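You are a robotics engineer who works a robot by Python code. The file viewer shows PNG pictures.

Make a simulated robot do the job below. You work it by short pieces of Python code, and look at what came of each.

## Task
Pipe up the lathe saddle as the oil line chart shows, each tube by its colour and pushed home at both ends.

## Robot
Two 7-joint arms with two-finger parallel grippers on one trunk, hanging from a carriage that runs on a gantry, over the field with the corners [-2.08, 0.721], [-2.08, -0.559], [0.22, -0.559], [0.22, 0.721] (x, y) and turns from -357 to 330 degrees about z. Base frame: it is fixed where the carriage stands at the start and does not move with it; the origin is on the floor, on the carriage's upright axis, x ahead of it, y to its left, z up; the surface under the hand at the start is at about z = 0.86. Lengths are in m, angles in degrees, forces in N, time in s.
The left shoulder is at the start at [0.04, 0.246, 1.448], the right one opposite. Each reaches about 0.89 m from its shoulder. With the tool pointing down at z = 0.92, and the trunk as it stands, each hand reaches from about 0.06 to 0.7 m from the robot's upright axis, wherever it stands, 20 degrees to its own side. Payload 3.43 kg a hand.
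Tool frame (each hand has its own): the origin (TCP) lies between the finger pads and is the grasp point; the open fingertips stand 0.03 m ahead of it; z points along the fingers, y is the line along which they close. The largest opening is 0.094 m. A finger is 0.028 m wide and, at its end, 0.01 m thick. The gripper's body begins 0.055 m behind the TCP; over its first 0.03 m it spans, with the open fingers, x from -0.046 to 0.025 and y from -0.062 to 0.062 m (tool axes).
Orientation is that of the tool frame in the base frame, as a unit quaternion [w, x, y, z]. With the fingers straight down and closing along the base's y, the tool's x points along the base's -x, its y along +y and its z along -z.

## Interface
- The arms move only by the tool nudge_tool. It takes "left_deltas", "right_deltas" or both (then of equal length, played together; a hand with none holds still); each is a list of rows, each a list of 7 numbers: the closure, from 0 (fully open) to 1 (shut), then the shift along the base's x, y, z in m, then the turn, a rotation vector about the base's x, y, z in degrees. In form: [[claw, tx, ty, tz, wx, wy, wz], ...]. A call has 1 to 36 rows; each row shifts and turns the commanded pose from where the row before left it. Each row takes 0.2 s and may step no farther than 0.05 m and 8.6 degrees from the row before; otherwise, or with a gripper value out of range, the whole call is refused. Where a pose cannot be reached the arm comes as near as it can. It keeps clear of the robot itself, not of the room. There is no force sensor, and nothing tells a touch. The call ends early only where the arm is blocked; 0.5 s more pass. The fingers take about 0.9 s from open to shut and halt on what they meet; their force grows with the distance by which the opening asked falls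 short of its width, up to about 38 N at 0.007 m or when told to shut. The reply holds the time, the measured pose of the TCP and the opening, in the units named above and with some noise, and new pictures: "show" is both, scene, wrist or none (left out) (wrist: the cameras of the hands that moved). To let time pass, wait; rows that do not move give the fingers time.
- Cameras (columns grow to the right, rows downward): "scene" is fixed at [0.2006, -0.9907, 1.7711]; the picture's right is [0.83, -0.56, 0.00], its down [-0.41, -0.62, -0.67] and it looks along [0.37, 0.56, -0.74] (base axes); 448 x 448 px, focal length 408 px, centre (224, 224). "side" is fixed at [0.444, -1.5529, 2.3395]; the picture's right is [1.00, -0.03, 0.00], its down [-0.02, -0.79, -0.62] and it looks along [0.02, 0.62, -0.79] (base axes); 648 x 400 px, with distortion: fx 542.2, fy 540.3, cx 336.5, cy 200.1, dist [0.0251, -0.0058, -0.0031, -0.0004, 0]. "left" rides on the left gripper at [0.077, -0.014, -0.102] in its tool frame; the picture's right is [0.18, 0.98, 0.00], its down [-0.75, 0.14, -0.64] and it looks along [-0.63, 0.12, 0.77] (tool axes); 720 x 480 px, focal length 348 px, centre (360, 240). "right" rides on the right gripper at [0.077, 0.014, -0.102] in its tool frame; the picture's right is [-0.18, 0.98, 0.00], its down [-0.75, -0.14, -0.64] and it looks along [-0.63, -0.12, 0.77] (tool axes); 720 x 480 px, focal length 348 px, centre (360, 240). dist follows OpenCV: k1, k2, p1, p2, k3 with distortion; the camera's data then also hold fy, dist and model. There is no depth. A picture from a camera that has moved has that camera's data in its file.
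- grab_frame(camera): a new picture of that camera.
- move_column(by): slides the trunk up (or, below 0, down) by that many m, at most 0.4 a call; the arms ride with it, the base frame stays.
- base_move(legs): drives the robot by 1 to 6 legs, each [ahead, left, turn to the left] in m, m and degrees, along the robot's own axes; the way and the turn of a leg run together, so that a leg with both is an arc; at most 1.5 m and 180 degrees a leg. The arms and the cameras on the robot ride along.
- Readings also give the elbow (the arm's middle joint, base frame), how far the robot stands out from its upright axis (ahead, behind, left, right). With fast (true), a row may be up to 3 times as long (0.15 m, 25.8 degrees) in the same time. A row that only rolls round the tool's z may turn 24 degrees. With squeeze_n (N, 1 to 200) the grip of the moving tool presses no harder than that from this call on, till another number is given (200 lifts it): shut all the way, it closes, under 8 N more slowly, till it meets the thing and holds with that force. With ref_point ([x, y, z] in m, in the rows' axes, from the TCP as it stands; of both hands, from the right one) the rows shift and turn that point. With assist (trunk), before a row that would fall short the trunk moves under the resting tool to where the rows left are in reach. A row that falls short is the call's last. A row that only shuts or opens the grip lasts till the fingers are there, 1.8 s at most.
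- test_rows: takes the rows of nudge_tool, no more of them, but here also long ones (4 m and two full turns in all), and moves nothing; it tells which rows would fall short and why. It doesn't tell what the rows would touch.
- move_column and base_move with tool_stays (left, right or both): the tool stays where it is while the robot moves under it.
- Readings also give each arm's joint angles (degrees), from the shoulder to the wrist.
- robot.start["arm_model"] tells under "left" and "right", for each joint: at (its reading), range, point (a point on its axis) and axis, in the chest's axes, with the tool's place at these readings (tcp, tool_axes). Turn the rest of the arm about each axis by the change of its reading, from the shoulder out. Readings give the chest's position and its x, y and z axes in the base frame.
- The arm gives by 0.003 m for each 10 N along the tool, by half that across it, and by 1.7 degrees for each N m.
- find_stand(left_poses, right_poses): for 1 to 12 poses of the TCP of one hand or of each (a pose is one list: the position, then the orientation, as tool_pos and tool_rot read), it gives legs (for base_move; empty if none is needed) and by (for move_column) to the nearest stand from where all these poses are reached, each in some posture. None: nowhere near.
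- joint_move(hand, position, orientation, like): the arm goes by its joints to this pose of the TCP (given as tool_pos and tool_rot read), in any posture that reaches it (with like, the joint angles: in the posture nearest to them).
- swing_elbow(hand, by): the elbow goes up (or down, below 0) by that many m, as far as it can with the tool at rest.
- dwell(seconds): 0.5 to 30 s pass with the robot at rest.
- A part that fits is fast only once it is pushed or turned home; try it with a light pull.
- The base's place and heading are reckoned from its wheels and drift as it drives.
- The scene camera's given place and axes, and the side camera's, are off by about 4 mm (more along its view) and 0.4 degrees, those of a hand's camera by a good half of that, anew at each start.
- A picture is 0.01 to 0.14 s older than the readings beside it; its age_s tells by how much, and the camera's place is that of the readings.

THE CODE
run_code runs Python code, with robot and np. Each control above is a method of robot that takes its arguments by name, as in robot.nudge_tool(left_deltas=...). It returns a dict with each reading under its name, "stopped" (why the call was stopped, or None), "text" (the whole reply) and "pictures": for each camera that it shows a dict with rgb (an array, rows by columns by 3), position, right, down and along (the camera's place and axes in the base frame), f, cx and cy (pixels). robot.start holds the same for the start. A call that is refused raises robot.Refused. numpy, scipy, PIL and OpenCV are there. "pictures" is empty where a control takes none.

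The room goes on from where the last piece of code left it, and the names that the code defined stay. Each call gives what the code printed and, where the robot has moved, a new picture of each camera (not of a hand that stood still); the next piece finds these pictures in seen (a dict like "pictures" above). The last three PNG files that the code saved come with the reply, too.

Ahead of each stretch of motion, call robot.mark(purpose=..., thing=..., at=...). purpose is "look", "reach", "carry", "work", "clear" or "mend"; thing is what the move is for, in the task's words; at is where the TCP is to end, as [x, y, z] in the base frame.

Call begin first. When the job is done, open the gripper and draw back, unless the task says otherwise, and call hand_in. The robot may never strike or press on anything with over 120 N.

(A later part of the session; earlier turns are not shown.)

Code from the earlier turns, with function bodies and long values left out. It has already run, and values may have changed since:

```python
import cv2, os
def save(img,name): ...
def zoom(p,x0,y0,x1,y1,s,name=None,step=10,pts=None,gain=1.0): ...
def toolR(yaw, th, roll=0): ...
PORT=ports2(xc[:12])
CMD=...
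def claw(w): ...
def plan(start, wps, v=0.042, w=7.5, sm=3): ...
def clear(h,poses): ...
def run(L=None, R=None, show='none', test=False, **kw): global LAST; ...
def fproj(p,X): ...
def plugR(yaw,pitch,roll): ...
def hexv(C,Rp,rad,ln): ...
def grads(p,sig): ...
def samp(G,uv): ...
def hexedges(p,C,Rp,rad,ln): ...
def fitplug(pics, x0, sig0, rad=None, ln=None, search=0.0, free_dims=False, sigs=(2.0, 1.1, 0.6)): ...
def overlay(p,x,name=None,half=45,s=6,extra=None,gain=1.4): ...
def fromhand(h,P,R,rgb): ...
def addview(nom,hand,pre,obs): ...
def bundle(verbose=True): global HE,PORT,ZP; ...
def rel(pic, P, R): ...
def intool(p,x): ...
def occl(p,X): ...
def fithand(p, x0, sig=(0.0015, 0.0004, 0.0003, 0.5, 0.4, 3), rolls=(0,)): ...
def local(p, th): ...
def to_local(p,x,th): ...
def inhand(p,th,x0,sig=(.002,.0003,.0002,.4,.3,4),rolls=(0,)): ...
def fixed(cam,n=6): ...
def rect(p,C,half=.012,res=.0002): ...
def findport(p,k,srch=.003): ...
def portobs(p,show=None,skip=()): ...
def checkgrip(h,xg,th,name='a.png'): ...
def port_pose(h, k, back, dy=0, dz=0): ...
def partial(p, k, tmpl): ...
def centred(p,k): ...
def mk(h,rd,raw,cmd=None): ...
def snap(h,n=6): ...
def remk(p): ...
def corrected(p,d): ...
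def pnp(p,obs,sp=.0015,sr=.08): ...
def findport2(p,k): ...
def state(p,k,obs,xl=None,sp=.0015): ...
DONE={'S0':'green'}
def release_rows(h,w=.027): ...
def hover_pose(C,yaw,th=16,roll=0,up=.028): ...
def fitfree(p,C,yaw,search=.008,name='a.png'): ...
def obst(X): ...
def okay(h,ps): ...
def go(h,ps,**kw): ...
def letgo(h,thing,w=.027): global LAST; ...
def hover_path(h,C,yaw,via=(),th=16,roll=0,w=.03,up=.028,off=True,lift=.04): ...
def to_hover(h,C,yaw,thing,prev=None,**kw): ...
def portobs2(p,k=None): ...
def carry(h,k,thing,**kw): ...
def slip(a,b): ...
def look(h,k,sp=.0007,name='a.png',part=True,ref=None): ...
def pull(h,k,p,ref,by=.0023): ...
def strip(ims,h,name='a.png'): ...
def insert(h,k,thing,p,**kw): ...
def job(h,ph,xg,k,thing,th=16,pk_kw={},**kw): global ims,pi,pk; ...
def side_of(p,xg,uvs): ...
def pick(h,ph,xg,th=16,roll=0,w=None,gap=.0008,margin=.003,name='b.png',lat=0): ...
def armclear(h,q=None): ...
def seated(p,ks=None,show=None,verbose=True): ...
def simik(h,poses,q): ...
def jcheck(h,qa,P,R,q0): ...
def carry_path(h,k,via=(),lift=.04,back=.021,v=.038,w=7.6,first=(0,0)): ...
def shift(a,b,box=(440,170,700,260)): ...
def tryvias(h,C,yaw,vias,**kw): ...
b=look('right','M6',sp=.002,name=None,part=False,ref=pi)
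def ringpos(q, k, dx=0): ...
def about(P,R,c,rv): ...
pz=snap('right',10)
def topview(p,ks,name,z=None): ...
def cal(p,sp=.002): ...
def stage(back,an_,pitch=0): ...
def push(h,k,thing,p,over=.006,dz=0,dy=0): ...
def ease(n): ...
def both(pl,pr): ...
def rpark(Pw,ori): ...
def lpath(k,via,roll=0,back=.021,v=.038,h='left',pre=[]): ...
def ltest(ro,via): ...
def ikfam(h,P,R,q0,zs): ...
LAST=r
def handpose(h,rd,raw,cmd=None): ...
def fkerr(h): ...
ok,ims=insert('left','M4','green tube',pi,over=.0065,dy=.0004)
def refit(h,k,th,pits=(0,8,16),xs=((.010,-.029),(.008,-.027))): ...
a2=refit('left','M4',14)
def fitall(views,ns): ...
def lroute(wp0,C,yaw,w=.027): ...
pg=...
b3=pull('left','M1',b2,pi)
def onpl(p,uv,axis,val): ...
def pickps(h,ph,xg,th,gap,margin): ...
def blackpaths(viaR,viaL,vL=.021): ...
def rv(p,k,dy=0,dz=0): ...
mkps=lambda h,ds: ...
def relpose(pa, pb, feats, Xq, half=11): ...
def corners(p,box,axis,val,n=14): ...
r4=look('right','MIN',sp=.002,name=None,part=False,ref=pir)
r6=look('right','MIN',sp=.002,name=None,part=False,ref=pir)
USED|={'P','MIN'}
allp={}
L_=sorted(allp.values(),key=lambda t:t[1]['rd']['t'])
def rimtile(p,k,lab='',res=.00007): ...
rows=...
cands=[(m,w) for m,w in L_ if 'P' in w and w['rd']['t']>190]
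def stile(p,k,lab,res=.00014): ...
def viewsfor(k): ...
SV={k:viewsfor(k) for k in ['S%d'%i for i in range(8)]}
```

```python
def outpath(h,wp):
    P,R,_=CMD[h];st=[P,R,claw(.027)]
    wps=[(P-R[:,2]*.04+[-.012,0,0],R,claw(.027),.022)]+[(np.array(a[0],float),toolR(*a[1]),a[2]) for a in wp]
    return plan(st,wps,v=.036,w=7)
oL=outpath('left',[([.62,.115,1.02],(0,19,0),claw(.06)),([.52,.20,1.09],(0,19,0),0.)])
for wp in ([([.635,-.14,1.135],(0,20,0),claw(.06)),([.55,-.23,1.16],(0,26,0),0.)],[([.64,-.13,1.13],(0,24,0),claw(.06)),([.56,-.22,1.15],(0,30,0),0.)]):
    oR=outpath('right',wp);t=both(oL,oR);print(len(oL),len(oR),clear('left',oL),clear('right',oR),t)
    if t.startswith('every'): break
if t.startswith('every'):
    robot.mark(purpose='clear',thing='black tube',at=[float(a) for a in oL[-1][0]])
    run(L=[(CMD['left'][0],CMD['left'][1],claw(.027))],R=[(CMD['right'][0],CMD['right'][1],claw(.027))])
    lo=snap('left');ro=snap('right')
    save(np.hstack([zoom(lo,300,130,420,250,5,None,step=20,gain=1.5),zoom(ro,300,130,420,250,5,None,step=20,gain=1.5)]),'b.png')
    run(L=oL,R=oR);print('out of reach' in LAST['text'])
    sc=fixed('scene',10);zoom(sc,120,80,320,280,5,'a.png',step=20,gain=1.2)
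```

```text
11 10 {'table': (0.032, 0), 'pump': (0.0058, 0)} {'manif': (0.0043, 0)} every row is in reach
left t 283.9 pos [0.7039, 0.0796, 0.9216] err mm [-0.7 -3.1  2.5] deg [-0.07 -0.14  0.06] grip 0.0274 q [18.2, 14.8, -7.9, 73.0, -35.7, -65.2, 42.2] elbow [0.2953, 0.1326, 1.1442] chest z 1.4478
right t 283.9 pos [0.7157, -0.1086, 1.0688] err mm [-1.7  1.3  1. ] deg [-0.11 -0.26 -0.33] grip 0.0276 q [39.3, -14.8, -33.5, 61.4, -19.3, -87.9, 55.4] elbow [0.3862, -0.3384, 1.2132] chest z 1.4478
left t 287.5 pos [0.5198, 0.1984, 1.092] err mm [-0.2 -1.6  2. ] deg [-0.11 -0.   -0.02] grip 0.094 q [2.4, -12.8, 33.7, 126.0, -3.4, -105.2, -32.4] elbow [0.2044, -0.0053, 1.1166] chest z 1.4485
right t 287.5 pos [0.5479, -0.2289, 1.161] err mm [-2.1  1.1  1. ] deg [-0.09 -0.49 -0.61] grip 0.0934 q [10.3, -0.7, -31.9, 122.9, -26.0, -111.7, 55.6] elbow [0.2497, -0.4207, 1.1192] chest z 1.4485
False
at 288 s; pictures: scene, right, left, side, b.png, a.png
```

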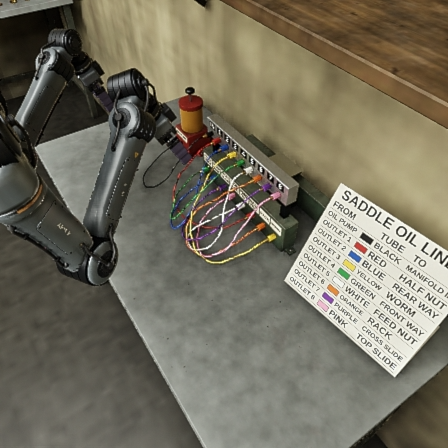

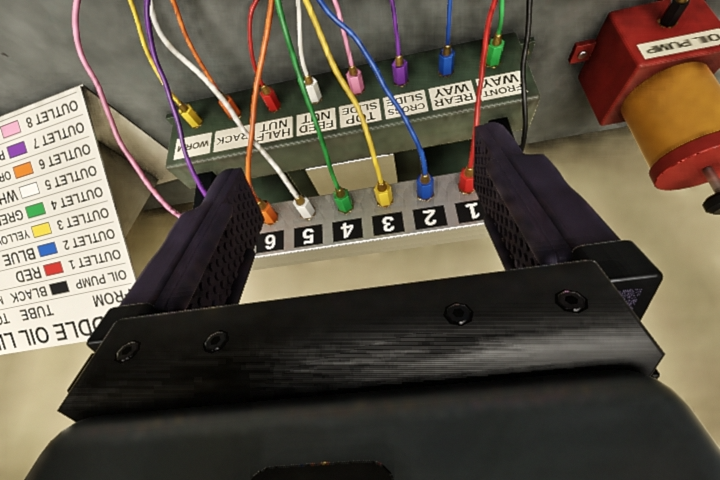

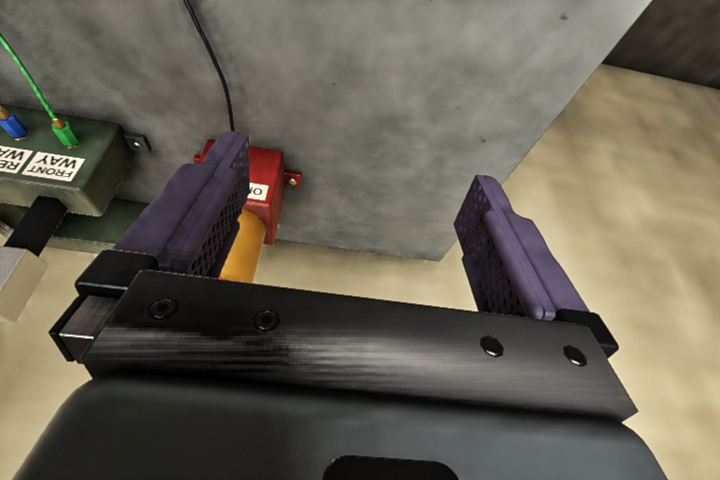

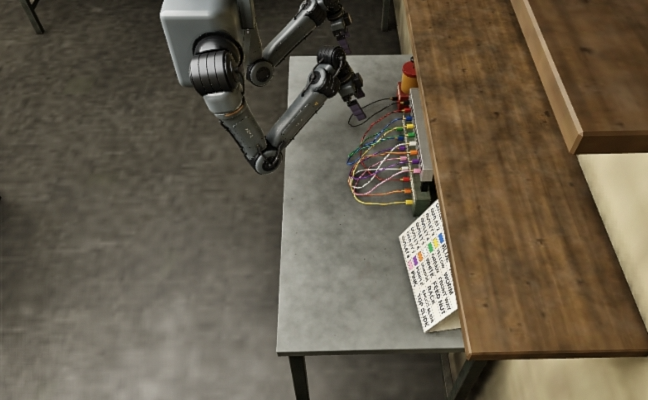

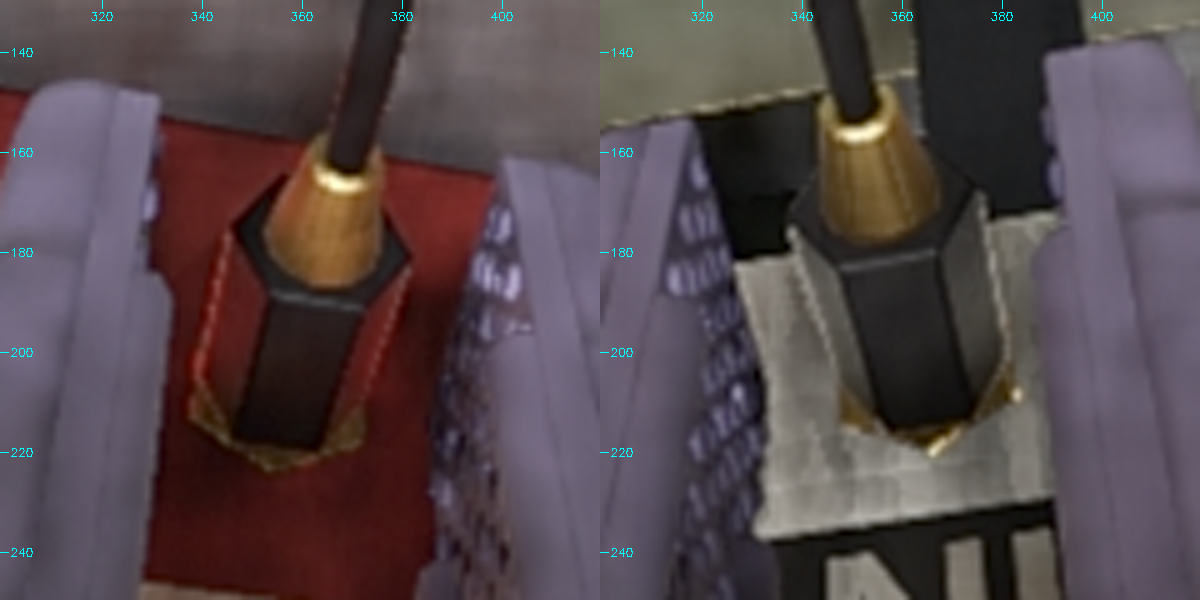

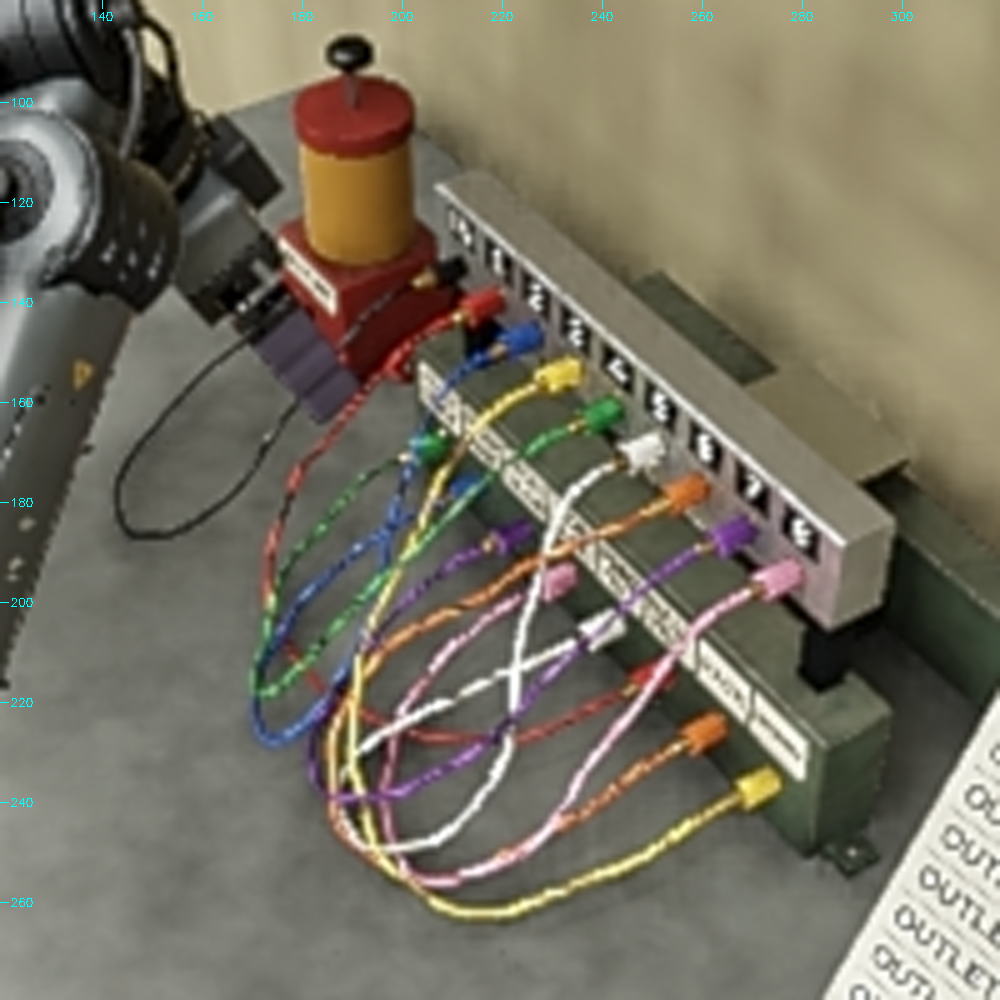

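```python
pf=snap('right',8)
zoom(pf,160,0,720,260,2.4 if False else 2,'a.png',step=0,gain=1.2)
from PIL import Image
Image.open('a.png').rotate(180).save('a.png')
zoom(sc,280,175,448,380,5,'b.png',step=0)
sd=fixed('side',10);zoom(sd,330,55,440,220,6,'c.png',step=0,gain=1.2)
```

```text
at 288 s; pictures: a.png, b.png, c.png
```

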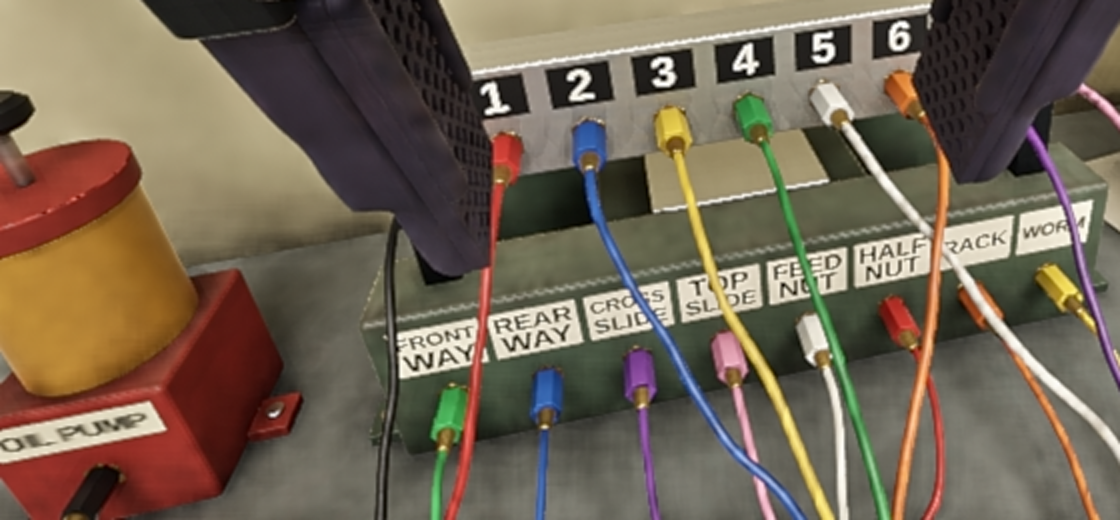

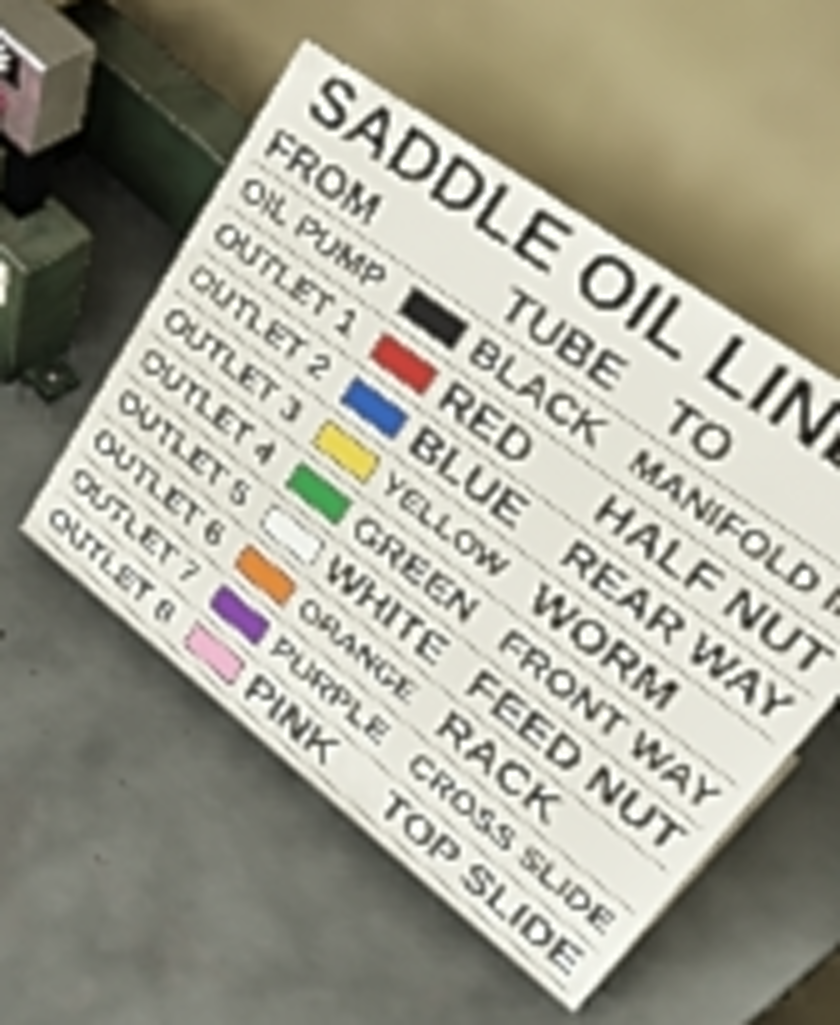

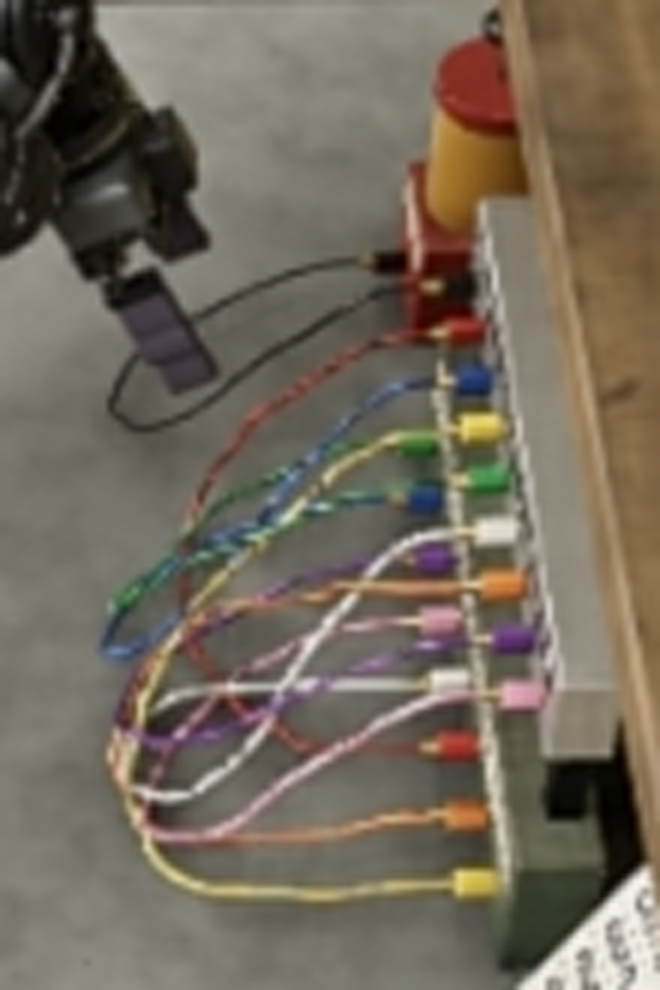

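Request:
hand_in()

```text
Handed in.
```

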